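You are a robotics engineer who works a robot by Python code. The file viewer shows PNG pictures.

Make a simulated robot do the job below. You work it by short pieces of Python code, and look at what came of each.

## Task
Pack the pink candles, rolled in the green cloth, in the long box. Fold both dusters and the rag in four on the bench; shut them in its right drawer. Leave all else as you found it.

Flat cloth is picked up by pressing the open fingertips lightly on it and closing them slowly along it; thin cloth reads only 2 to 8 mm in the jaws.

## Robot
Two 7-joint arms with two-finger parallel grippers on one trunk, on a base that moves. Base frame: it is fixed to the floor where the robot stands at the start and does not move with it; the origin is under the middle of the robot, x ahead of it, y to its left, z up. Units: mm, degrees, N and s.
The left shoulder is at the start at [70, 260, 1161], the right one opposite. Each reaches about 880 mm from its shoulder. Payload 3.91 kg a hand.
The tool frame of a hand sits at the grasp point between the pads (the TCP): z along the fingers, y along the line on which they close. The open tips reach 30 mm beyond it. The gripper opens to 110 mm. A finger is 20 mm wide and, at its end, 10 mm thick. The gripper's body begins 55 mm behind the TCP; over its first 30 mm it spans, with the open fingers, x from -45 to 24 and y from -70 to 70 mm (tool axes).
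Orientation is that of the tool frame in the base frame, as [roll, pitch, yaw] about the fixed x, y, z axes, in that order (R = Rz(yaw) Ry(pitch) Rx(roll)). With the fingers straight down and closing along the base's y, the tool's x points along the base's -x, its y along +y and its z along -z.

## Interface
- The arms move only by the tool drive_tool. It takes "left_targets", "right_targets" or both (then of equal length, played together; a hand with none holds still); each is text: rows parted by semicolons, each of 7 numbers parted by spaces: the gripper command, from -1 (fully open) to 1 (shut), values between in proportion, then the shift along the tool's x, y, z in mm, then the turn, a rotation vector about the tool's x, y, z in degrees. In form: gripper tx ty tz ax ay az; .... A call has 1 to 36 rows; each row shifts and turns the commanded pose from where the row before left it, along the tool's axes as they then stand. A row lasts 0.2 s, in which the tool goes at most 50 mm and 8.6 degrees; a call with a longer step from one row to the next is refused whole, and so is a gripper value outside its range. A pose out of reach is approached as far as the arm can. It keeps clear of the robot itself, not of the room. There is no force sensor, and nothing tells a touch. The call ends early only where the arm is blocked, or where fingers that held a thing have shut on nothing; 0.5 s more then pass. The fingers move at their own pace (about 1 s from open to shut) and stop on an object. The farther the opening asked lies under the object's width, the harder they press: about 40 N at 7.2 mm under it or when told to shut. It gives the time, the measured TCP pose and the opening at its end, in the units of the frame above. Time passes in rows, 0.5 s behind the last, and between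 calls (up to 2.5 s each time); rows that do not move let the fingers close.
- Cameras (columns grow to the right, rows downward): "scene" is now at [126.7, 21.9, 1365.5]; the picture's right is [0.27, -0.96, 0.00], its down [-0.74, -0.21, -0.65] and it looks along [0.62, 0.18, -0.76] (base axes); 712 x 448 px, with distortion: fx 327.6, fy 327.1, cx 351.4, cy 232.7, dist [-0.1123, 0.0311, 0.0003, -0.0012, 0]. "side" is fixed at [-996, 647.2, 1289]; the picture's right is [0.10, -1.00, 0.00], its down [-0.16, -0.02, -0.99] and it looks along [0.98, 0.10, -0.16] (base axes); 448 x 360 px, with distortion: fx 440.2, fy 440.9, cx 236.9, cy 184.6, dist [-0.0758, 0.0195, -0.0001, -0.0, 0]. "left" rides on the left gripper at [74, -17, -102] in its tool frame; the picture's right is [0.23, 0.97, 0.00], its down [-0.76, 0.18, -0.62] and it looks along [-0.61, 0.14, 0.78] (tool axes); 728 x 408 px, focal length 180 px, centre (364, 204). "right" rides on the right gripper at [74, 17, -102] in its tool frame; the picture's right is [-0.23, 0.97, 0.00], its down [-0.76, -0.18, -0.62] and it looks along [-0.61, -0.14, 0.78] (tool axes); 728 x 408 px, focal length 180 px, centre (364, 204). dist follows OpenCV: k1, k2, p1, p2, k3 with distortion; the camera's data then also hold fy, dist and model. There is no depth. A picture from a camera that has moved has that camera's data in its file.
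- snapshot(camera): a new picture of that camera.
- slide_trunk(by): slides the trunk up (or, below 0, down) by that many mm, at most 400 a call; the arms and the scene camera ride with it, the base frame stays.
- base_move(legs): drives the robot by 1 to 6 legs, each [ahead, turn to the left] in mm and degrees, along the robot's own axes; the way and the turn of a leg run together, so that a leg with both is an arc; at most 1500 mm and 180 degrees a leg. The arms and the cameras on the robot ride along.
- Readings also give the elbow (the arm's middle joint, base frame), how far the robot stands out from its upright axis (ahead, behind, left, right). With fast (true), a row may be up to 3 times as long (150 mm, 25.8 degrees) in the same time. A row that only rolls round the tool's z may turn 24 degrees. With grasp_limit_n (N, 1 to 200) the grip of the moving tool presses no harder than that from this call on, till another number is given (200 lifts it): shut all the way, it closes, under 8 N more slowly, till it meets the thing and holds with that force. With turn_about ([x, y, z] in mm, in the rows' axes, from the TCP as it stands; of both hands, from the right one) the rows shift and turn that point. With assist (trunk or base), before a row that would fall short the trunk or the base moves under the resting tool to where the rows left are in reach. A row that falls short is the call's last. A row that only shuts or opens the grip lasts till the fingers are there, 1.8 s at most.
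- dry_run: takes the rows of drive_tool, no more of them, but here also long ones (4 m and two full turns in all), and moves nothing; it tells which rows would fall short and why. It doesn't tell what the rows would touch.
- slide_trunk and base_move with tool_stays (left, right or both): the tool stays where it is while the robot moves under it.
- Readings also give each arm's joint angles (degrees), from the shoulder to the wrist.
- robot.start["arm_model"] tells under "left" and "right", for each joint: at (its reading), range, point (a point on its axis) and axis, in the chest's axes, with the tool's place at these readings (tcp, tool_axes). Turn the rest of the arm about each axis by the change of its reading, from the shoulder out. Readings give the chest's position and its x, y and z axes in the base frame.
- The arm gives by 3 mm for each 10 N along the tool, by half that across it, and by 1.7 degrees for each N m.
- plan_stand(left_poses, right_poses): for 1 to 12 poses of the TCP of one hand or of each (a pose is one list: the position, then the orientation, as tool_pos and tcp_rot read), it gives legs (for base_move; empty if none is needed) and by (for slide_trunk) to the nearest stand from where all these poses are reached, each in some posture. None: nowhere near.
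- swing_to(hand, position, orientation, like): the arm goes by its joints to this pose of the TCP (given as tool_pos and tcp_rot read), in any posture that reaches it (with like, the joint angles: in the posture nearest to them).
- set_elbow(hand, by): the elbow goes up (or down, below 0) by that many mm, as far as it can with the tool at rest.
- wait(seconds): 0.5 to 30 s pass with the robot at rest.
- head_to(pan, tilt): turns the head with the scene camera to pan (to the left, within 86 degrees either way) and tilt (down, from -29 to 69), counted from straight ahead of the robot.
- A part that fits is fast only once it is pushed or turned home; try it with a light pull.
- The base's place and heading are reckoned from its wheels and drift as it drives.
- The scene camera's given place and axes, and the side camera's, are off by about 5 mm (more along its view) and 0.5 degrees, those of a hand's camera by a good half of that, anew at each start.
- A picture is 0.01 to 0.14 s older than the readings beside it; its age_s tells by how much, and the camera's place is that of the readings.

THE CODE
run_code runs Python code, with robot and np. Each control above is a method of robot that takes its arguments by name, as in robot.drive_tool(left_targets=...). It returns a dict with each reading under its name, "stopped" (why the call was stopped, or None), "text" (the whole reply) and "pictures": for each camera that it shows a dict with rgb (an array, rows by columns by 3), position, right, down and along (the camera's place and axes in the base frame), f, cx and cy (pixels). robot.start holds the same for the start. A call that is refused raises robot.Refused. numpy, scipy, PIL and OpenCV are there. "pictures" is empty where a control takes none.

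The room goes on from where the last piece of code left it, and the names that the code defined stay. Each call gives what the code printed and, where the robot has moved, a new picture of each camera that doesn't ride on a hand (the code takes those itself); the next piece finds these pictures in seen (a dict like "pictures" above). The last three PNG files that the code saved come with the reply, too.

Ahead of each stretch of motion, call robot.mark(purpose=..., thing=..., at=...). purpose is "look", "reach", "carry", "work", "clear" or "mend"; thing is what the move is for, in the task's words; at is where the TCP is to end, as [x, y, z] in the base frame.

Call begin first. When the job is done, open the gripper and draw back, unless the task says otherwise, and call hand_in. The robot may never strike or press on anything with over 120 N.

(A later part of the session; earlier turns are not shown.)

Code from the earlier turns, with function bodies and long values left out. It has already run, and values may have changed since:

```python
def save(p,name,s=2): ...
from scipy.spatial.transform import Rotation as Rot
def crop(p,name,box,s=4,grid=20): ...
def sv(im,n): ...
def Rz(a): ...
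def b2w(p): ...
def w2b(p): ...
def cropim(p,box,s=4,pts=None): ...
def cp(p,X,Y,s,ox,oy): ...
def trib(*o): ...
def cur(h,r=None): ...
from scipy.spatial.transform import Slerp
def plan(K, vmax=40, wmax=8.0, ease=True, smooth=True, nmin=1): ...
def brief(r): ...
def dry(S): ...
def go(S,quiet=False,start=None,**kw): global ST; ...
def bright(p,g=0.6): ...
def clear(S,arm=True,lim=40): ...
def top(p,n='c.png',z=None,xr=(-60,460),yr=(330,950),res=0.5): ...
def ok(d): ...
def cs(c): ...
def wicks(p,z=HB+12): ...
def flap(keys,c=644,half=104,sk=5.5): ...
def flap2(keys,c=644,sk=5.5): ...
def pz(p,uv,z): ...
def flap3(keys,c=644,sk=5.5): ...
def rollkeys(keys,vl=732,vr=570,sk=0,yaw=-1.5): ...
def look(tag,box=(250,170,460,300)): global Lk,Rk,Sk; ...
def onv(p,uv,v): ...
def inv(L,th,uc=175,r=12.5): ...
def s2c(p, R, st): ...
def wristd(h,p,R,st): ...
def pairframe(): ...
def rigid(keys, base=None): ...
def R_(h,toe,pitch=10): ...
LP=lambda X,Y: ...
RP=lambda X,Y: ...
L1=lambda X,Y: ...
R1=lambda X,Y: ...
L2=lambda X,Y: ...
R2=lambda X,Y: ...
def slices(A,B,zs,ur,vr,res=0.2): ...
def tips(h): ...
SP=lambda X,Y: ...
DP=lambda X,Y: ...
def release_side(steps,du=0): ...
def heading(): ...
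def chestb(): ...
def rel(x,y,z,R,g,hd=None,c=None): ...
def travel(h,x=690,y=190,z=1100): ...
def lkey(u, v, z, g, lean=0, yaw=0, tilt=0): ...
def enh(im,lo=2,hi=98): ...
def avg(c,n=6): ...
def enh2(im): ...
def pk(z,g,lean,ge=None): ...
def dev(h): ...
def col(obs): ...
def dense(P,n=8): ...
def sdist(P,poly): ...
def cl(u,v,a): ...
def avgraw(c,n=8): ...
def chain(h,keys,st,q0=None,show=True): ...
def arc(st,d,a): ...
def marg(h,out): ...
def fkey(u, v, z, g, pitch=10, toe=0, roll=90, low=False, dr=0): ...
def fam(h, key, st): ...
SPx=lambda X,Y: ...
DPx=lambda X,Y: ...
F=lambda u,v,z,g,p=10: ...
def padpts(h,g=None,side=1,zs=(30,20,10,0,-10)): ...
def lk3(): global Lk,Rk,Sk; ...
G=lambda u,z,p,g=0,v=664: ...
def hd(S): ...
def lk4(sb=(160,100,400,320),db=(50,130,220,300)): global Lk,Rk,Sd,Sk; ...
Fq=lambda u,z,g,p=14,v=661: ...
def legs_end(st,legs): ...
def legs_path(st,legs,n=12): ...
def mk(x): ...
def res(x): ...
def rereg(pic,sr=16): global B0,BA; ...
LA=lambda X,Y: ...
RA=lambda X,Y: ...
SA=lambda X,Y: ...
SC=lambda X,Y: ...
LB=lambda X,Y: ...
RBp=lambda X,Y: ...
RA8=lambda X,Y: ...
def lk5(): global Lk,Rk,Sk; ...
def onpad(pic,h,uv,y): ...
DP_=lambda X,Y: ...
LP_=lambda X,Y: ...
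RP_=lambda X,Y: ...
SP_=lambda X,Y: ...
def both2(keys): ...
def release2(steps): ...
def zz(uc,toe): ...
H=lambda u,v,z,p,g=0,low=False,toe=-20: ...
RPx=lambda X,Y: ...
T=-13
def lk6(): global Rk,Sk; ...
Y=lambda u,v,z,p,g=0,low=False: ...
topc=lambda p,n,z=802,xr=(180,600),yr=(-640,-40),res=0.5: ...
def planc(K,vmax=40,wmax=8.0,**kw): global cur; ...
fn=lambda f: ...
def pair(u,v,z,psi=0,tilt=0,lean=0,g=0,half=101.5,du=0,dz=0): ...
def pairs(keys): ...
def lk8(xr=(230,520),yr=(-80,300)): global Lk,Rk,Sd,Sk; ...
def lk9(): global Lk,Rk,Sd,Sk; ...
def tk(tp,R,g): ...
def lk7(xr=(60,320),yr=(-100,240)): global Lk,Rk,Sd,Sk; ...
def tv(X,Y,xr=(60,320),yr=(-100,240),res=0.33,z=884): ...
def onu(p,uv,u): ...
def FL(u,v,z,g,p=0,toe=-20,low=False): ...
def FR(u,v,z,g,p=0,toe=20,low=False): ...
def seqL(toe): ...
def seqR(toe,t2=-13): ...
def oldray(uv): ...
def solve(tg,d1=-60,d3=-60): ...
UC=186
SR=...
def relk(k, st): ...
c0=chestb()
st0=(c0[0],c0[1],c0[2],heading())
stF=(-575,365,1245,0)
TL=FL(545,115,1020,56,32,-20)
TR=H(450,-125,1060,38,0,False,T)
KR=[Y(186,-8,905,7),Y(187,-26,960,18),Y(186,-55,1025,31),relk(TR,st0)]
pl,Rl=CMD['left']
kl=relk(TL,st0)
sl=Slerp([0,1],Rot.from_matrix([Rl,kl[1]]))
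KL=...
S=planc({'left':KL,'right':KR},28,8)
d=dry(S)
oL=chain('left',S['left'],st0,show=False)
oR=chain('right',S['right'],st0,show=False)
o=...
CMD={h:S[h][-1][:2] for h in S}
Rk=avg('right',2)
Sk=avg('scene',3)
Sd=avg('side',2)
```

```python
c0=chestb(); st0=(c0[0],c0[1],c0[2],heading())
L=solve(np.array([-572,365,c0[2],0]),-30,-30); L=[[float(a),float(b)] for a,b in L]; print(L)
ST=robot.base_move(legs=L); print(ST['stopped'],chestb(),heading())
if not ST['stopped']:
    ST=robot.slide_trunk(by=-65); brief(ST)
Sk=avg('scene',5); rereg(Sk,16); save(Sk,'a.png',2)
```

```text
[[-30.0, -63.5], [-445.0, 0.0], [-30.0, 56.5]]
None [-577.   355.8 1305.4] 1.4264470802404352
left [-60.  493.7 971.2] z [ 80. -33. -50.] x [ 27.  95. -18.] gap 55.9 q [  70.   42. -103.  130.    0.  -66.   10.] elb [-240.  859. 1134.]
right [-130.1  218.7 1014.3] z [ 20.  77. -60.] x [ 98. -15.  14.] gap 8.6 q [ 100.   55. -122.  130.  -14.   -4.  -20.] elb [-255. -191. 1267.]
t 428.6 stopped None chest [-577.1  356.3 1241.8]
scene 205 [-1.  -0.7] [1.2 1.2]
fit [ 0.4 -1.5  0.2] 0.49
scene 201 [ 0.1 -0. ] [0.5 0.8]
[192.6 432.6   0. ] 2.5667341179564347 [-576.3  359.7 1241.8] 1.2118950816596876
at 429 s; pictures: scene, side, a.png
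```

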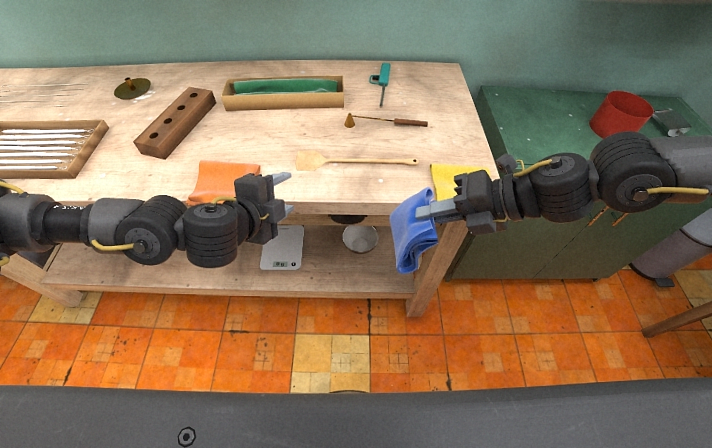

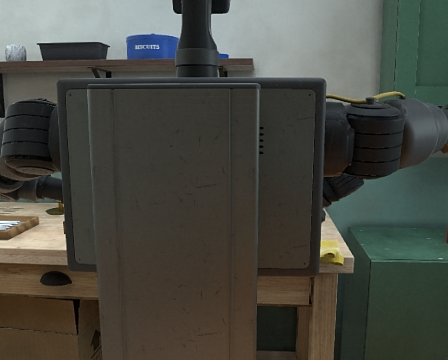

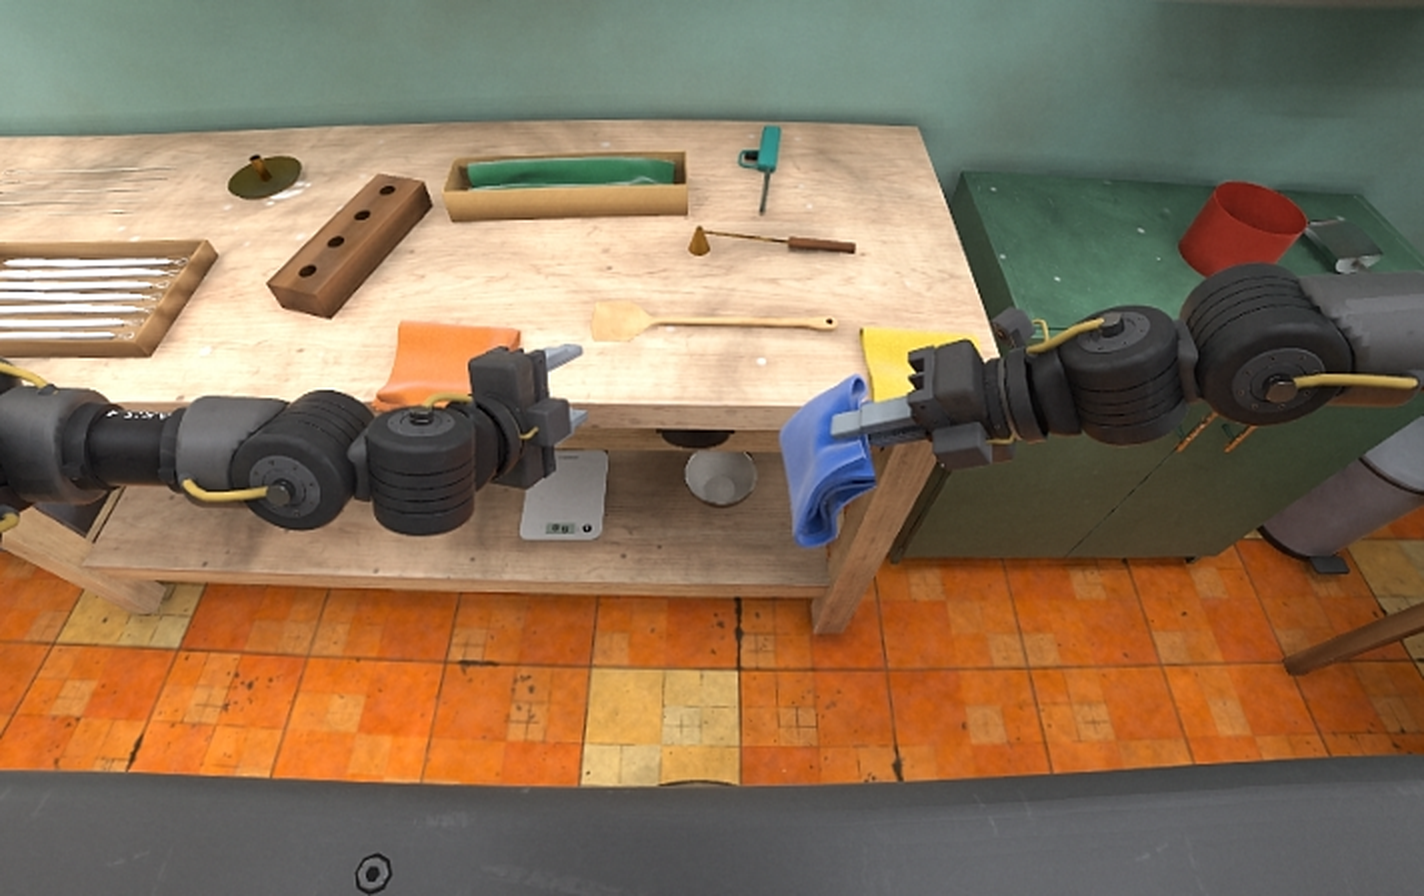

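```python
print(tips('left'),tips('right'))
S=plan({'left':[FL(-58,440,895,56,19,-20),FL(-64,380,810,56,3,-19),FL(-42,363,783,56,-6,-16)]},32,8); d=dry(S); clear(S,lim=60); hd({'left':S['left'],'right':[(*cur('right'),9)]*len(S['left'])})
if ok(d['text']):
    robot.mark(purpose='reach',thing="the right drawer's pull",at=b2w([0,371,777]).tolist())
    go(S); CMD={'left':S['left'][-1][:2],'right':cur('right')}; dev('left')
    Lk=avg('left',4); Sk=avg('scene',4); save(bright(Lk,.7),'a.png',2); crop(bright(Sk,.7),'b.png',(290,190,400,270),12,10); DL1=Lk
```

```text
[-34.7 485.6 956.3] [-123.7  243.8  996.2]
9 rows: every row is in reach
left {'bench': (44.1, 8)} ikerr 0.0 qmin [  23.    5. -102.   63.   28.  -66.  -66.] qmax [ 59.  41. -97. 129.  72.  -8. -21.]
hand-hand [209, 194, 178, 166, 160, 162, 169, 178, 183]
left [-71.2 371.9 779.2] z [ 95. -28.  10.] x [28. 96.  3.] gap 55.9 q [ 23.   6. -96.  64.  71.  -6. -54.] elb [-368.  630.  890.]
right [-129.8  220.9 1014. ] z [ 21.  77. -60.] x [ 98. -15.  14.] gap 8.6 q [ 100.   55. -122.  130.  -14.   -4.  -20.] elb [-256. -188. 1267.]
t 431.1 stopped None chest [-576.3  359.9 1240.9]
left dpos [-0.5  0.7 -0.8] drot(bench axes) [ 0.  -0.1 -0.3] tip [-42.6 363.5 782.3] gap 55.9
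at 431 s; pictures: scene, side, a.png, b.png
```

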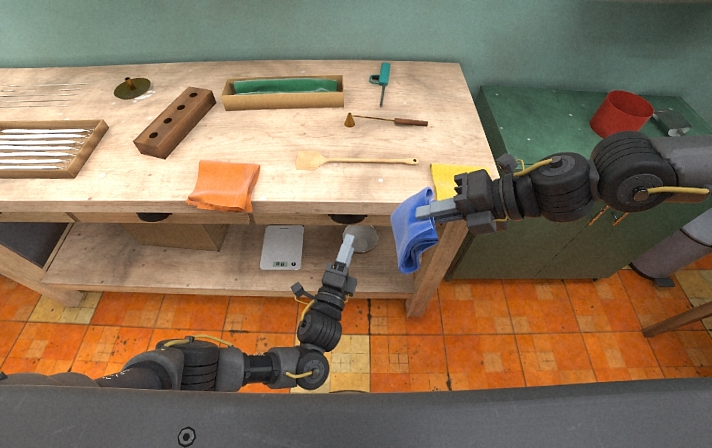

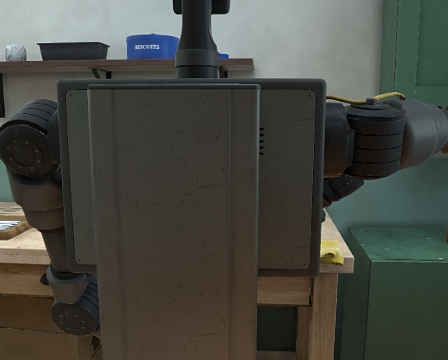

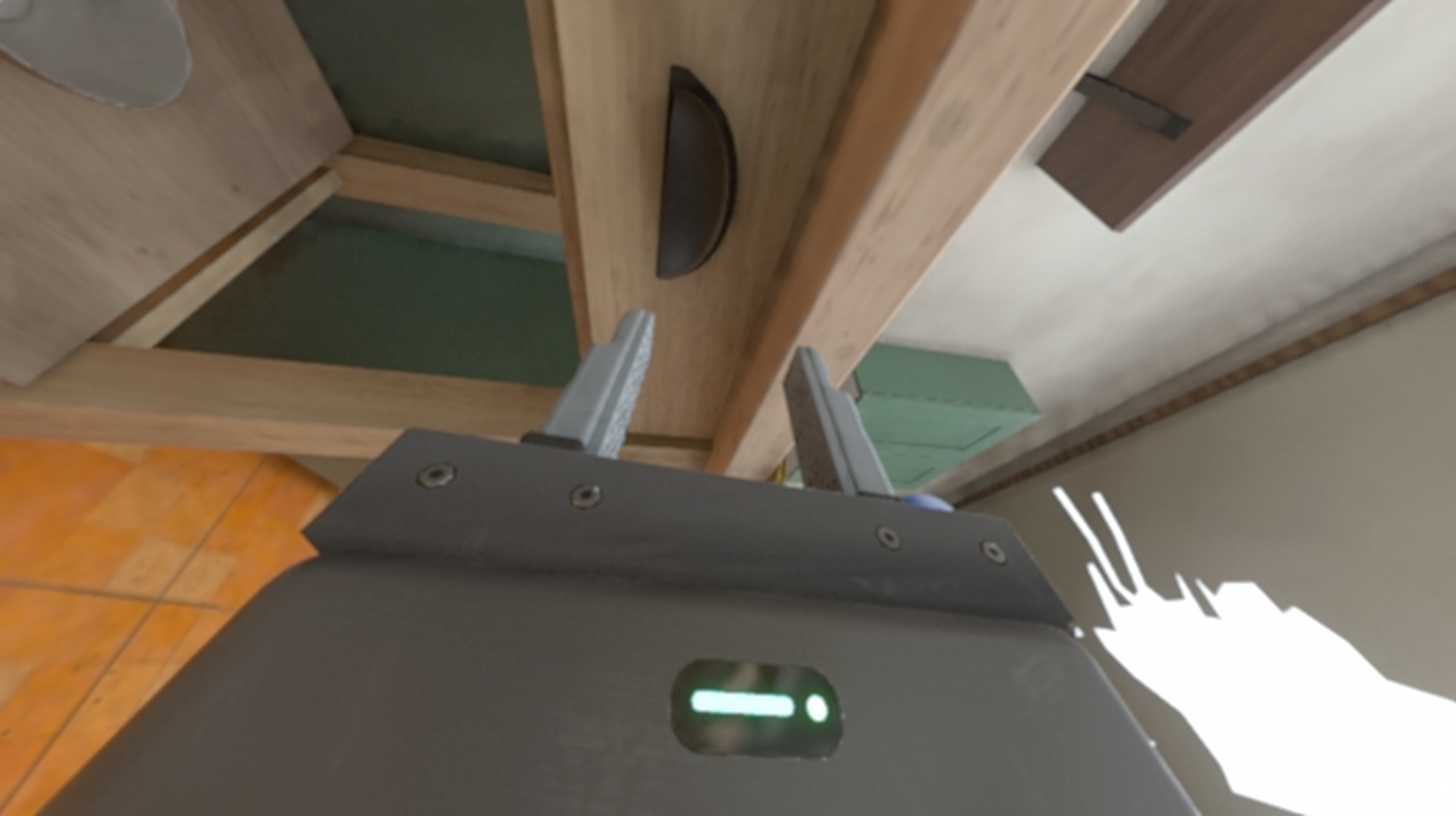

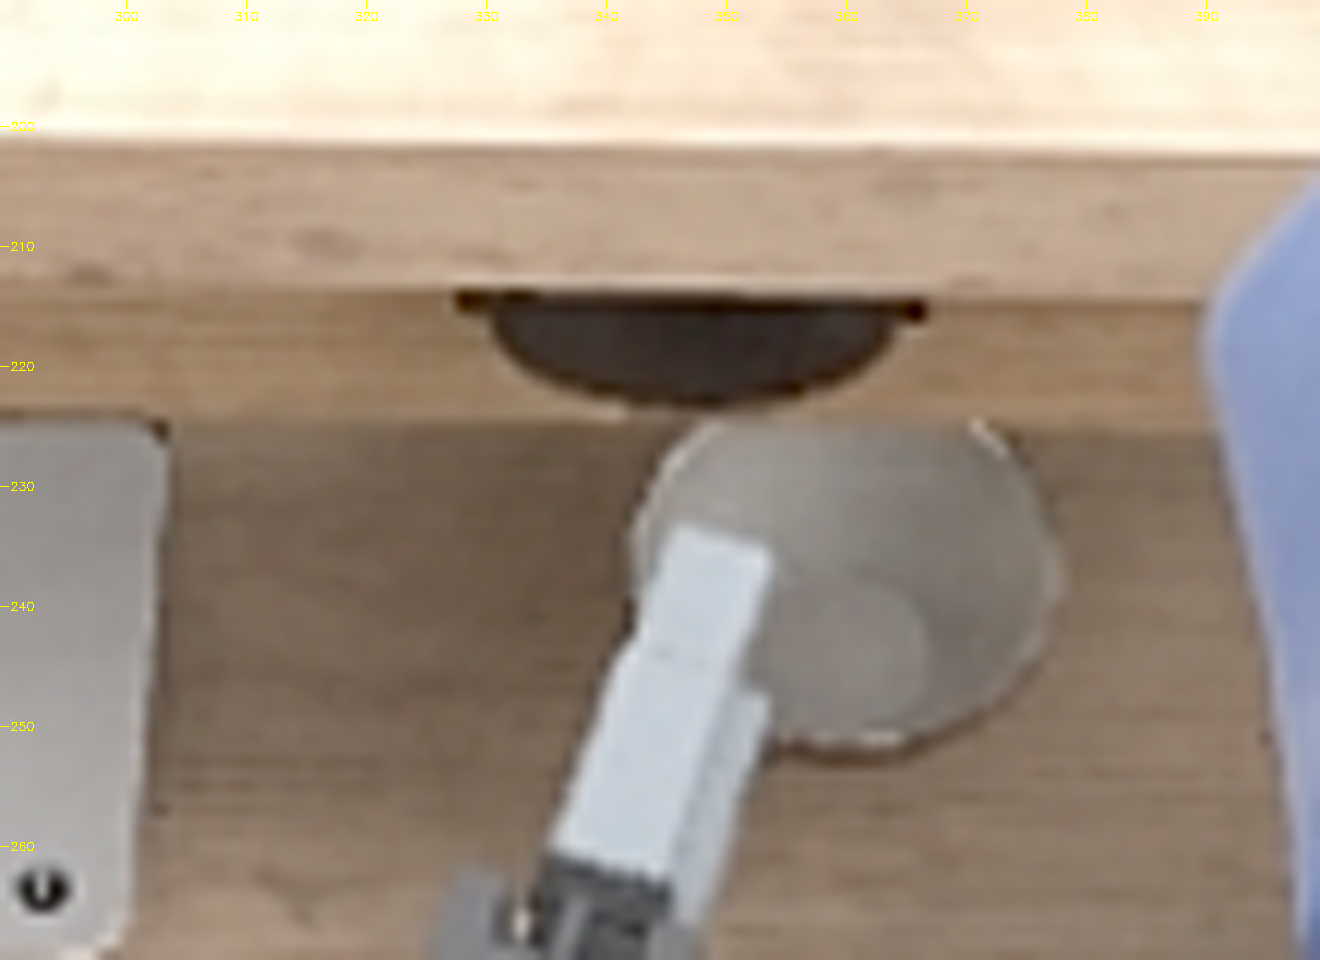

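```python
crop(bright(Lk,.55),'a.png',(310,20,400,150),9,10)
print('cam',w2b(Lk['position']))
cL=trib((Sk,327.6,215.2),(Lk,335.5,32.3)); print('cornerL',cL)
print('sideL',trib((Sd,207,288),(Lk,335.5,32.3)) if False else '')
for u in (30,35,40,45): print(u,'cornerL',onu(Lk,(335.5,32.3),u),'scene',onu(Sk,(327.6,215.2),u),onu(Sk,(366.6,216.4),u),'top',onu(Lk,(368.3,86),u),'drawer bottom',onu(Lk,(281,50),u),onu(Lk,(290,150),u),onu(Sk,(320,224.5),u))
for z in (757,760,763): print(z,'lip',pz(Sk,(347,223.6),z))
print('slab',onu(Lk,(452,85),-2),onu(Lk,(515,66),-2),onu(Sk,(347,201.8),-2),onu(Sk,(320,213.7),-2))
```

```text
cam [-143.7  467.7  755.8]
cornerL (array([ 55.4, 422.6, 751. ]), [0.8, 0.8])
sideL 
30 cornerL [ 30. 428. 751.] scene [ 30. 420. 786.] [ 30. 322. 783.] top [ 30. 399. 783.] drawer bottom [ 30. 409. 713.] [ 30. 313. 710.] [ 30. 442. 745.]
35 cornerL [ 35. 427. 751.] scene [ 35. 421. 779.] [ 35. 322. 776.] top [ 35. 397. 784.] drawer bottom [ 35. 407. 711.] [ 35. 309. 708.] [ 35. 443. 738.]
40 cornerL [ 40. 425. 751.] scene [ 40. 421. 772.] [ 40. 322. 769.] top [ 40. 395. 785.] drawer bottom [ 40. 406. 710.] [ 40. 304. 707.] [ 40. 444. 730.]
45 cornerL [ 45. 424. 751.] scene [ 45. 422. 766.] [ 45. 321. 762.] top [ 45. 393. 785.] drawer bottom [ 45. 404. 709.] [ 45. 300. 706.] [ 45. 445. 723.]
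757 lip [ 25. 372. 757.]
760 lip [ 23. 372. 760.]
763 lip [ 21. 372. 763.]
slab [ -2. 425. 837.] [ -2. 444. 873.] [ -2. 370. 879.] [ -2. 433. 834.]
at 431 s; pictures: a.png
```

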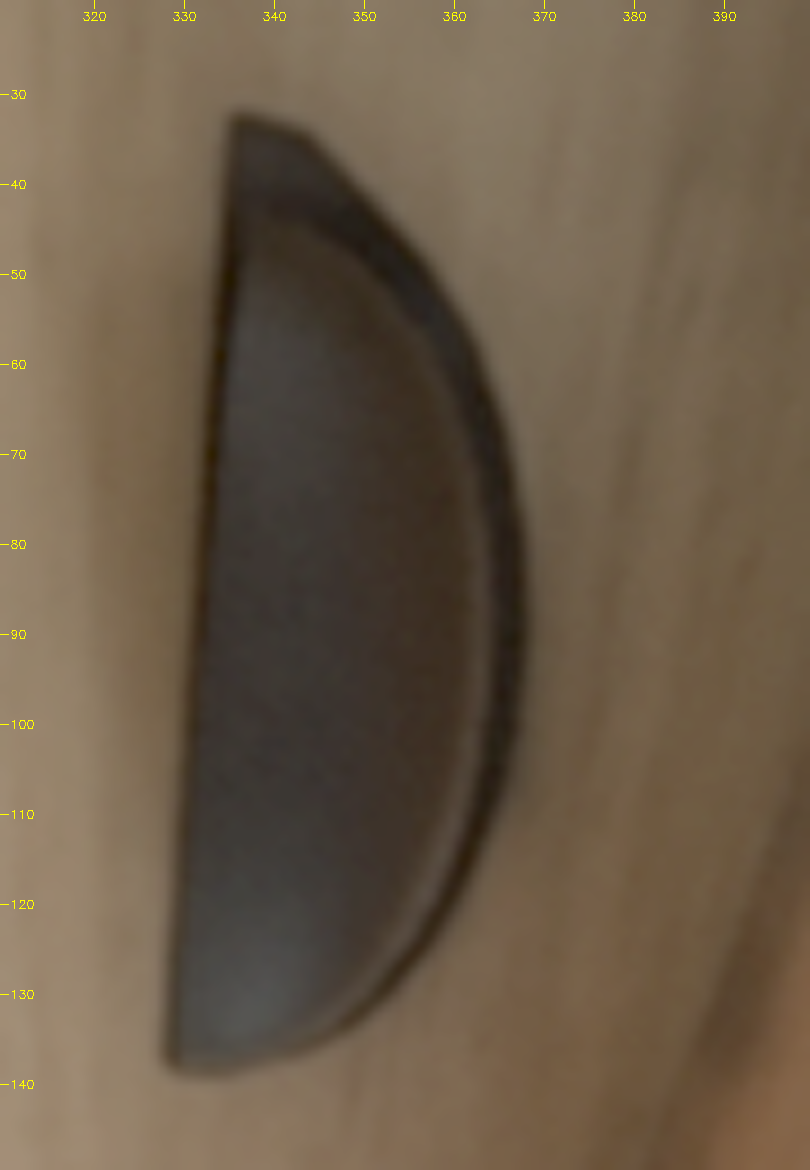

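```python
c0=chestb(); stF=(c0[0],c0[1],c0[2],heading())
for p,toe in ((-6,-16),(-10,-16),(-10,-22),(-14,-20)):
    print(p,toe); o=chain('left',[FL(48,371,767,50,p,toe),FL(-120,371,767,50,p,toe),FL(-300,371,767,50,p,toe)],stF); print(marg('left',o))
S=planc({'left':[FL(-5,369,770,52,-8,-18),FL(30,371,767,50,-10,-18),FL(46,371,767,50,-10,-18)]},20,6); d=dry(S)
```

```text
-6 -16
[ 48. 371. 767.] q [ 27.  -2. -86.  40.  61.   2. -39.] err 0.0 0.0 elb [-336.  580.  907.] wr [-162.  432.  745.] wr_c [ 415.   63. -496.]
[-120.  371.  767.] q [ 12.   8. -91.  71.  73.   2. -62.] err 0.0 0.0 elb [-434.  644.  870.] wr [-330.  432.  745.] wr_c [ 247.   66. -496.]
[-300.  371.  767.] q [-12.  10. -85.  81.  73.  22. -77.] err 0.0 0.0 elb [-586.  654.  870.] wr [-510.  432.  745.] wr_c [  67.   70. -496.]
(11, np.float64(0.0))
-10 -16
[ 48. 371. 767.] q [ 25.  -8. -75.  29.  59.  17. -41.] err 0.0 0.0 elb [-347.  545.  908.] wr [-160.  432.  730.] wr_c [ 417.   63. -511.]
[-120.  371.  767.] q [ 10.   6. -87.  66.  72.  10. -61.] err 0.0 0.0 elb [-444.  631.  868.] wr [-328.  432.  730.] wr_c [ 250.   66. -511.]
[-300.  371.  767.] q [-12.   8. -83.  77.  73.  28. -74.] err 0.0 0.0 elb [-590.  644.  870.] wr [-508.  432.  730.] wr_c [  70.   70. -511.]
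(11, np.float64(0.0))
-10 -22
[ 48. 371. 767.] q [ 27.  -3. -83.  33.  58.  14. -38.] err 0.0 0.0 elb [-336.  576.  907.] wr [-153.  453.  731.] wr_c [ 425.   85. -509.]
[-120.  371.  767.] q [ 14.  10. -94.  68.  72.   7. -58.] err 0.0 0.0 elb [-422.  658.  874.] wr [-321.  453.  731.] wr_c [ 257.   88. -509.]
[-300.  371.  767.] q [ -8.  13. -89.  80.  73.  25. -74.] err 0.0 0.0 elb [-564.  673.  869.] wr [-501.  453.  731.] wr_c [  77.   92. -509.]
(11, np.float64(0.0))
-14 -20
[ 48. 371. 767.] q [ 23.  -9. -60.  27.  50.  35. -50.] err 0.0 0.0 elb [-349.  540.  908.] wr [-153.  446.  717.] wr_c [ 425.   77. -524.]
[-120.  371.  767.] q [  5.   6. -74.  66.  60.  24. -66.] err 0.0 0.0 elb [-468.  635.  864.] wr [-321.  446.  717.] wr_c [ 258.   81. -524.]
[-300.  371.  767.] q [-11.  10. -82.  75.  71.  33. -73.] err 0.0 0.0 elb [-582.  652.  869.] wr [-501.  446.  717.] wr_c [  78.   85. -524.]
(13, np.float64(0.0))
6 rows: every row is in reach
at 431 s; pictures: scene, side
```

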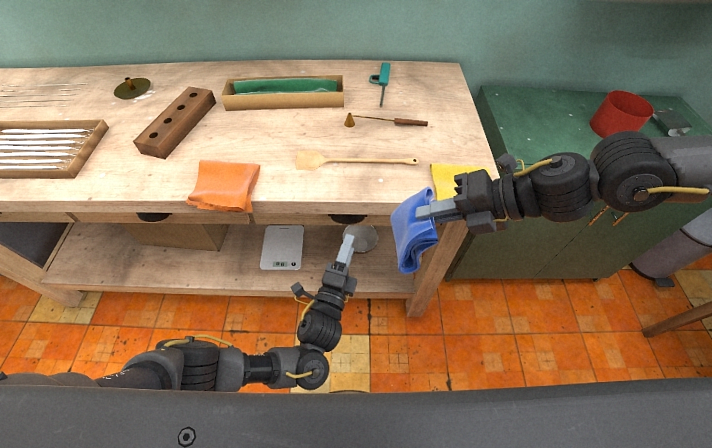

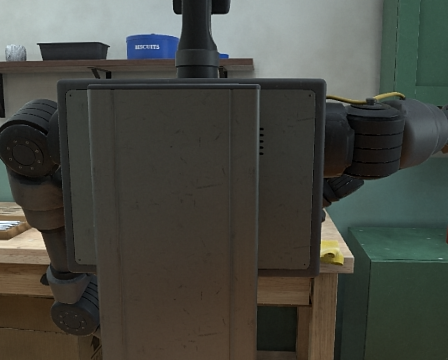

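```python
S=planc({'left':[FL(-5,368,770,52,-7,-17),FL(26,369,767,48,-8,-17),FL(44,369,767,46,-8,-17)]},18,6); d=dry(S)
if ok(d['text']):
    go(S,start=CMD); CMD['left']=S['left'][-1][:2]; dev('left')
    Lk=avg('left',4); Sk=avg('scene',4)
    model=[b2w([55.5,371.5+51*np.cos(a),751+37*np.sin(a)]) for a in np.linspace(0,np.pi,13)]+[b2w([55.5-26*np.sin(a),371.5+44*np.cos(a),751]) for a in np.linspace(0,np.pi,13)]+[b2w([55.5-26*np.sin(a),371.5,751+32*np.cos(a)]) for a in np.linspace(0,np.pi/2,7)]
    sv(cropim(bright(Lk,.5),(290,70,440,240),7,model),'a.png'); crop(bright(Sk,.7),'b.png',(290,190,400,270),12,10); DL2=Lk
```

```text
6 rows: every row is in reach
left [ 16.2 378.1 762.3] z [ 95. -29.  13.] x [29. 96.  4.] gap 46.0 q [ 27.  -4. -86.  36.  62.   5. -38.] elb [-338.  571.  907.]
right [-129.7  220.6 1013.8] z [ 21.  77. -60.] x [ 98. -15.  14.] gap 8.6 q [ 100.   55. -122.  130.  -14.   -4.  -20.] elb [-256. -188. 1267.]
t 433.1 stopped None chest [-576.1  359.4 1240.9]
left dpos [ 0.6  0.4 -0.7] drot(bench axes) [-0.1  0.3 -0. ] tip [ 44.6 369.4 766.2] gap 46.0
at 433 s; pictures: scene, side, a.png, b.png
```

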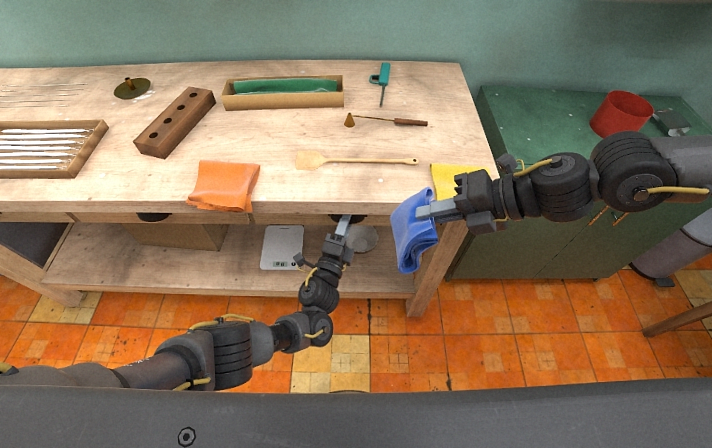

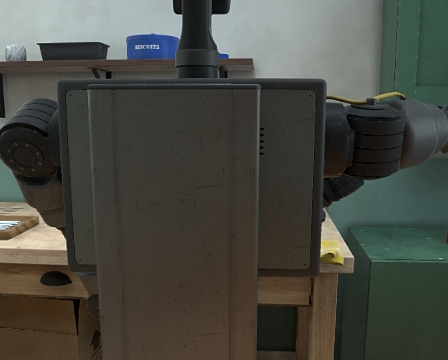

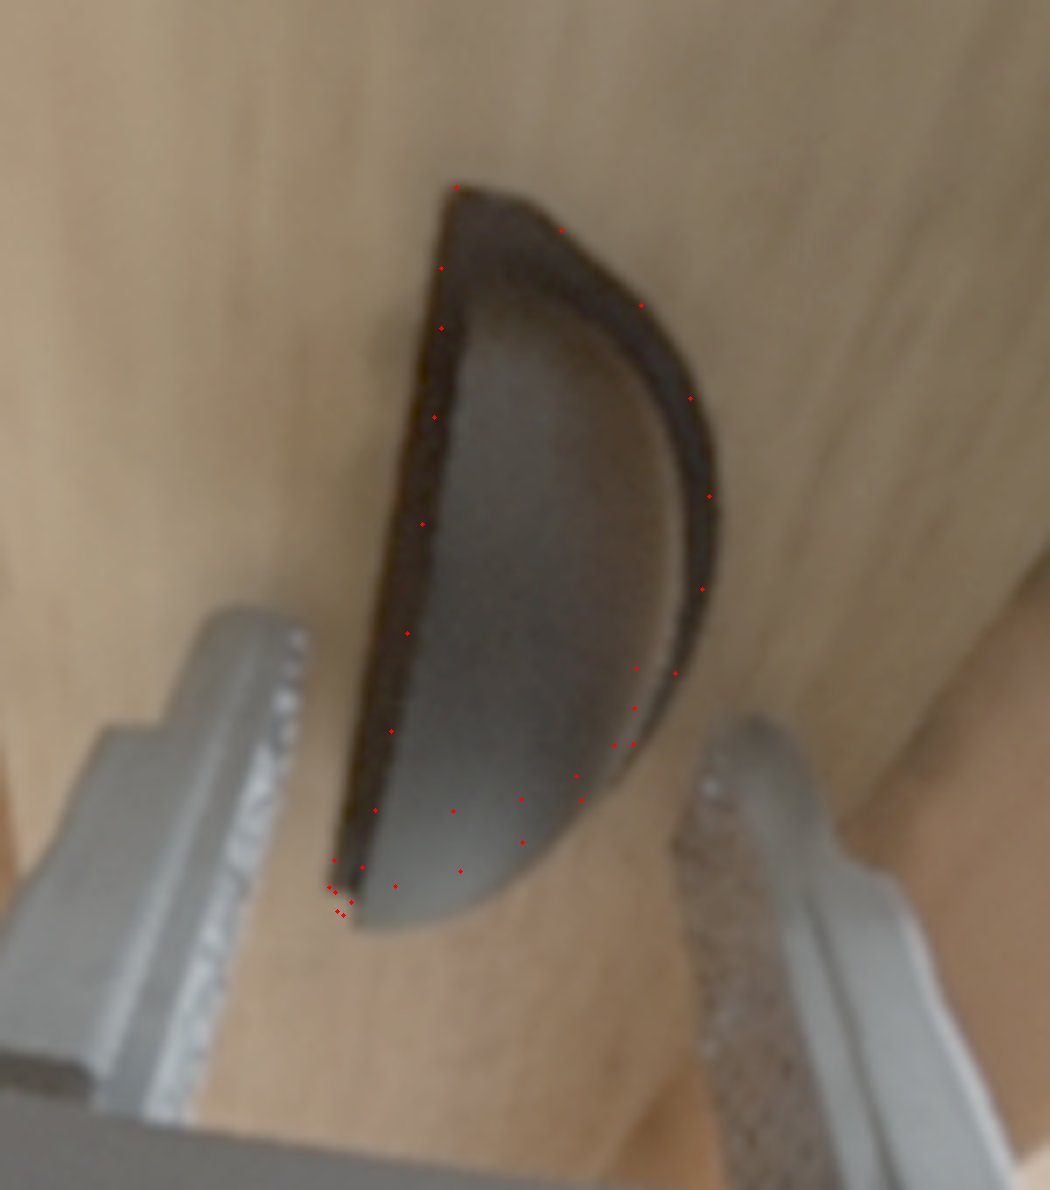

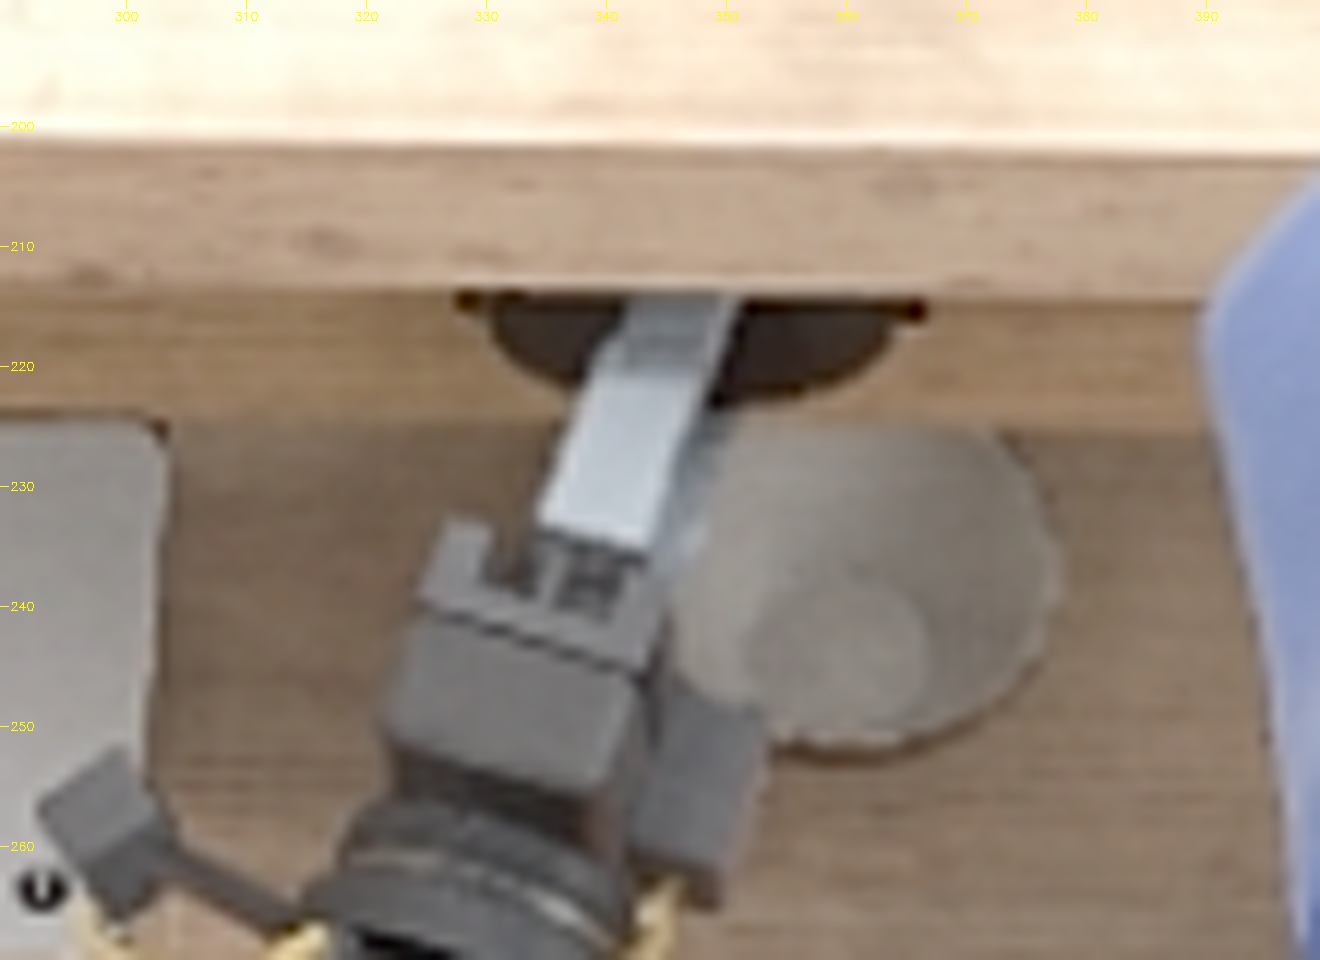

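```python
S={'left':[FL(46,369,768,38,-8,-17),FL(47.5,369,768.5,28,-8,-17),FL(47.5,369,768.5,0,-8,-17)]}
go(S,start=CMD); CMD['left']=S['left'][-1][:2]; dev('left'); g0=ST['left_finger_gap']
if 22<g0<36:
    robot.mark(purpose='work',thing='the right drawer (pull open)',at=b2w([-280,378,764]).tolist())
    S={'left':[FL(u,369,768.5,0,-8,-17) for u in (43,35,23,8,-10,-30,-50,-66,-74)]}
    go(S,start=CMD); CMD['left']=S['left'][-1][:2]; dev('left')
Lk=avg('left',3); Sk=avg('scene',3)
sv(cropim(bright(Lk,.5),(290,70,440,240),6),'a.png'); crop(bright(Sk,.8),'b.png',(200,170,500,330),5,20)
```

```text
left [ 16.5 378.1 766.6] z [ 95. -29.  15.] x [29. 96.  4.] gap 32.8 q [ 27.  -4. -86.  34.  62.   7. -37.] elb [-339.  566.  908.]
right [-131.3  221.2 1014.5] z [ 21.  77. -60.] x [ 98. -15.  14.] gap 8.6 q [ 100.   55. -122.  130.  -14.   -4.  -20.] elb [-256. -188. 1267.]
t 433.8 stopped None chest [-578.1  360.1 1241. ]
left dpos [-2.6  0.4  2.1] drot(bench axes) [-0.1 -0.9  0. ] tip [ 44.8 369.4 771. ] gap 32.8
left [-93.4 378.3 766.8] z [ 95. -28.  14.] x [28. 96.  4.] gap 32.8 q [ 18.   5. -92.  61.  72.   2. -54.] elb [-395.  628.  880.]
right [-128.8  220.6 1013.2] z [ 20.  77. -60.] x [ 98. -15.  13.] gap 8.6 q [ 100.   55. -122.  130.  -14.   -4.  -20.] elb [-256. -188. 1267.]
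t 436.0 stopped None chest [-574.8  359.6 1240.5]
left dpos [9.  0.6 2.3] drot(bench axes) [-0.1 -0.6  0.5] tip [-65.  369.8 771.1] gap 32.8
at 436 s; pictures: scene, side, a.png, b.png
```

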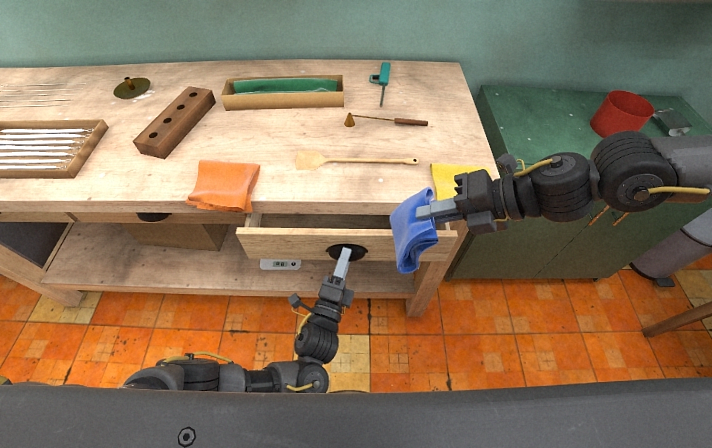

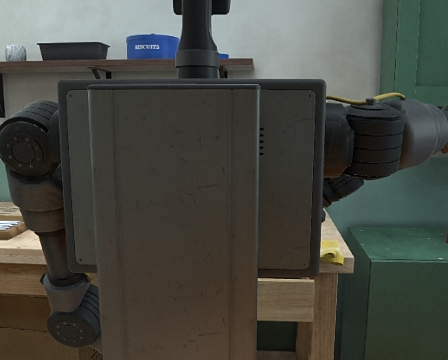

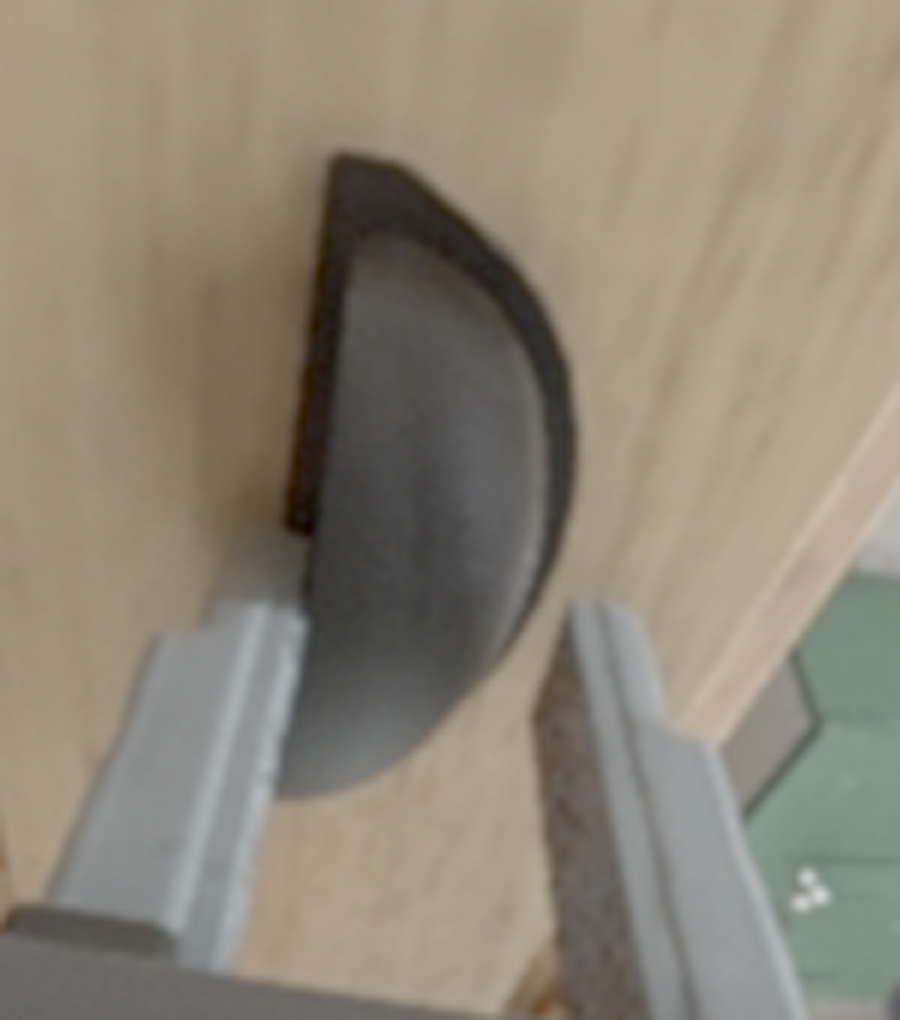

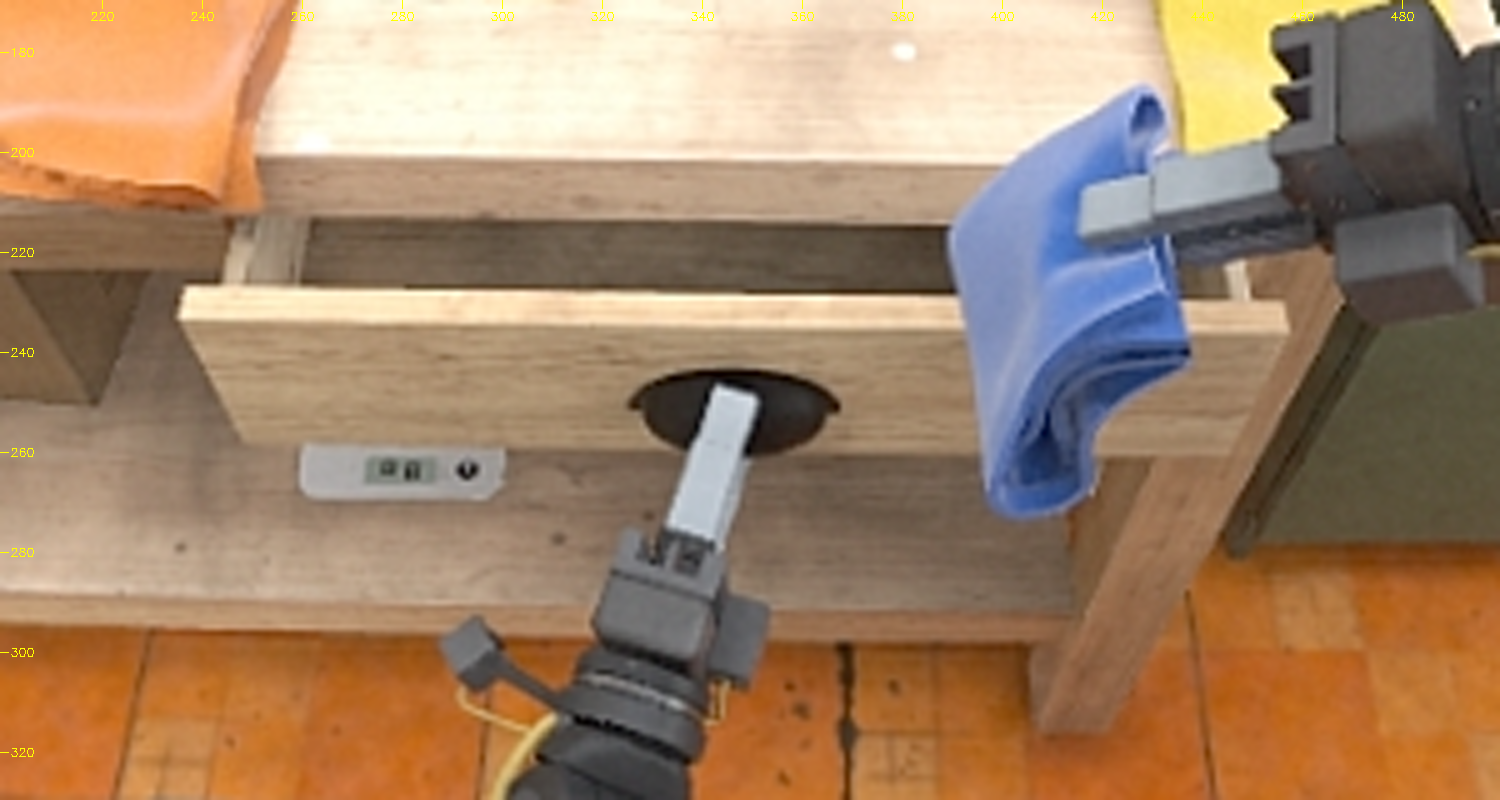

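```python
S={'left':[FL(u,369,770,0,-8,-17) for u in (-84,-102,-124,-146,-168,-188,-204,-214)]}
d=dry(S)
if ok(d['text']):
    go(S,start=CMD,grasp_limit_n=30); CMD['left']=S['left'][-1][:2]; dev('left')
Lk=avg('left',3); Sk=avg('scene',3)
sv(cropim(bright(Lk,.5),(290,70,440,240),6),'a.png'); crop(bright(Sk,.8),'b.png',(190,170,520,390),4,20)
```

```text
8 rows: every row is in reach
left [-234.7  378.9  766.9] z [ 95. -29.  15.] x [28. 96.  4.] gap 32.8 q [ -2.   9. -82.  79.  68.  18. -73.] elb [-523.  651.  862.]
right [-128.9  220.6 1013.2] z [ 20.  77. -60.] x [ 98. -15.  13.] gap 8.6 q [ 100.   55. -122.  130.  -14.   -4.  -20.] elb [-257. -188. 1266.]
t 438.0 stopped None chest [-574.8  359.7 1240.2]
left dpos [7.7 1.1 0.9] drot(bench axes) [-0.1 -0.8  0.3] tip [-206.3  370.3  771.3] gap 32.8
at 438 s; pictures: scene, side, a.png, b.png
```

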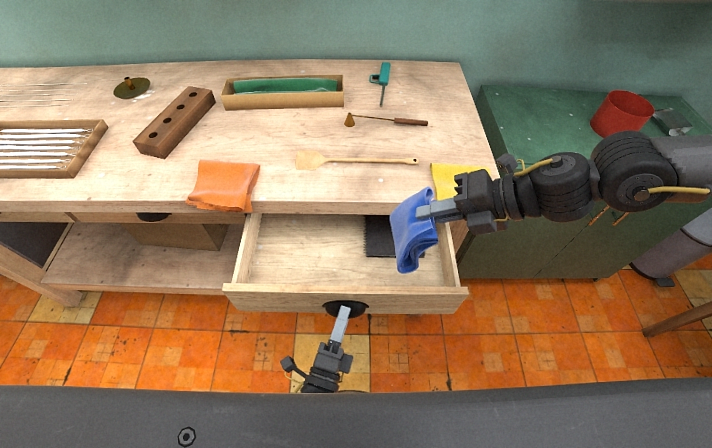

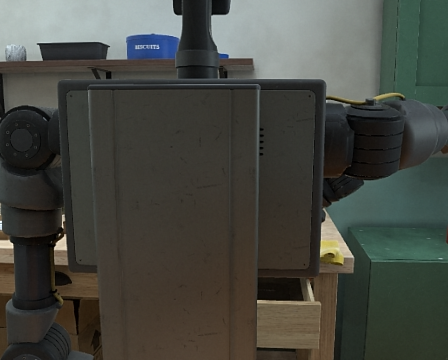

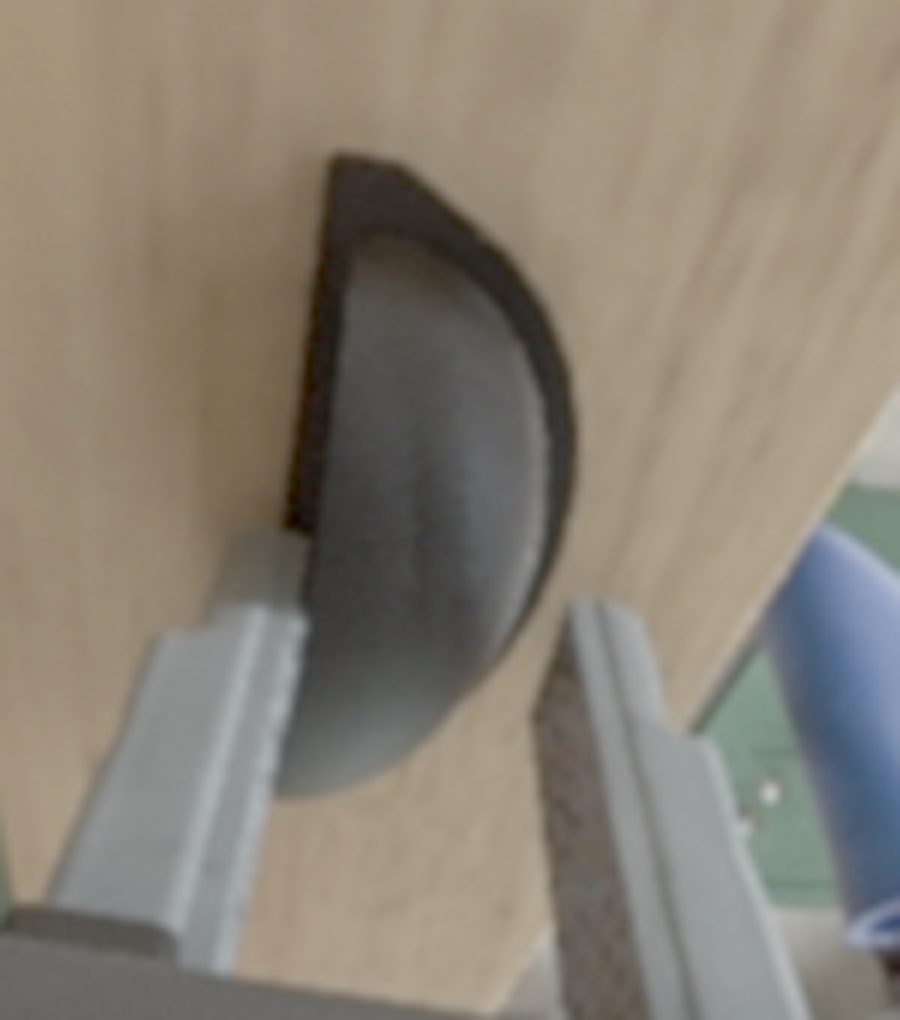

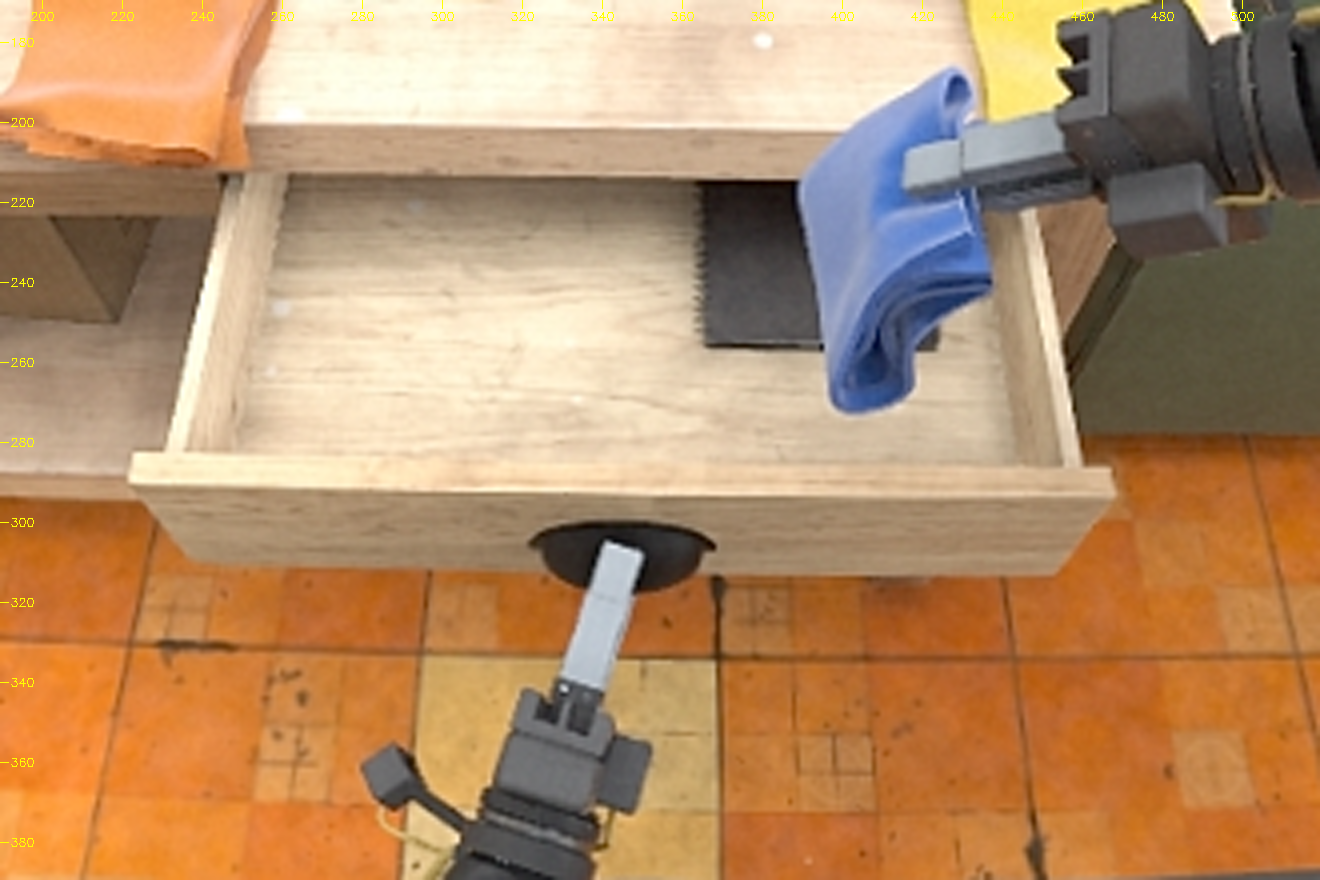

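```python
Sk=avg('scene',6); Sd=avg('side',6)
Q=lambda X,Y:cp(Sk,X,Y,4,190,170)
uf=55.5-251
print('front top',[onu(Sk,Q(*p),uf).tolist() for p in ((128,482),(620,492),(1117,497))],'front bottom',[onu(Sk,Q(*p),uf).tolist() for p in ((198,565),(1055,574))])
for z in (826,830): print(z,'panel inner',[pz(Sk,Q(*p),z).tolist() for p in ((135,452),(620,461),(1111,467))])
for z in (805,812,820): print(z,'walls',[pz(Sk,Q(*p),z).tolist() for p in ((167,450),(187,450),(226,178),(245,175),(1063,465),(1083,465),(1022,212),(1039,212))])
for z in (715,722,730): print(z,'floor',[pz(Sk,Q(*p),z).tolist() for p in ((237,450),(290,176),(1018,462),(998,320))],'book',[pz(Sk,Q(*p),z).tolist() for p in ((706,348),(937,351),(700,183))])
crop(Sd,'a.png',(250,230,360,355),9,10); top(Sk,'b.png',z=724,xr=(-260,140),yr=(60,680),res=0.5)
```

```text
front top [[-196.0, 624.0, 830.0], [-196.0, 372.0, 830.0], [-196.0, 118.0, 826.0]] front bottom [[-196.0, 622.0, 709.0], [-196.0, 119.0, 712.0]]
826 panel inner [[-177.0, 625.0, 826.0], [-177.0, 373.0, 826.0], [-179.0, 118.0, 826.0]]
830 panel inner [[-179.0, 624.0, 830.0], [-179.0, 373.0, 830.0], [-180.0, 120.0, 830.0]]
805 walls [[-166.0, 617.0, 805.0], [-166.0, 606.0, 805.0], [17.0, 619.0, 805.0], [19.0, 608.0, 805.0], [-168.0, 136.0, 805.0], [-168.0, 125.0, 805.0], [-2.0, 135.0, 805.0], [-2.0, 124.0, 805.0]]
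812 walls [[-169.0, 614.0, 812.0], [-169.0, 603.0, 812.0], [12.0, 616.0, 812.0], [14.0, 605.0, 812.0], [-171.0, 139.0, 812.0], [-171.0, 128.0, 812.0], [-7.0, 137.0, 812.0], [-7.0, 127.0, 812.0]]
820 walls [[-173.0, 611.0, 820.0], [-172.0, 600.0, 820.0], [6.0, 613.0, 820.0], [8.0, 602.0, 820.0], [-175.0, 141.0, 820.0], [-175.0, 131.0, 820.0], [-13.0, 140.0, 820.0], [-12.0, 130.0, 820.0]]
715 floor [[-124.0, 610.0, 715.0], [86.0, 611.0, 715.0], [-125.0, 133.0, 715.0], [-24.0, 132.0, 715.0]] book [[-47.0, 322.0, 715.0], [-48.0, 174.0, 715.0], [83.0, 325.0, 715.0]]
722 floor [[-127.0, 607.0, 722.0], [81.0, 608.0, 722.0], [-128.0, 135.0, 722.0], [-28.0, 134.0, 722.0]] book [[-51.0, 323.0, 722.0], [-52.0, 176.0, 722.0], [78.0, 325.0, 722.0]]
730 floor [[-130.0, 605.0, 730.0], [75.0, 605.0, 730.0], [-132.0, 137.0, 730.0], [-33.0, 136.0, 730.0]] book [[-56.0, 323.0, 730.0], [-56.0, 178.0, 730.0], [72.0, 325.0, 730.0]]
at 438 s; pictures: a.png, b.png
```

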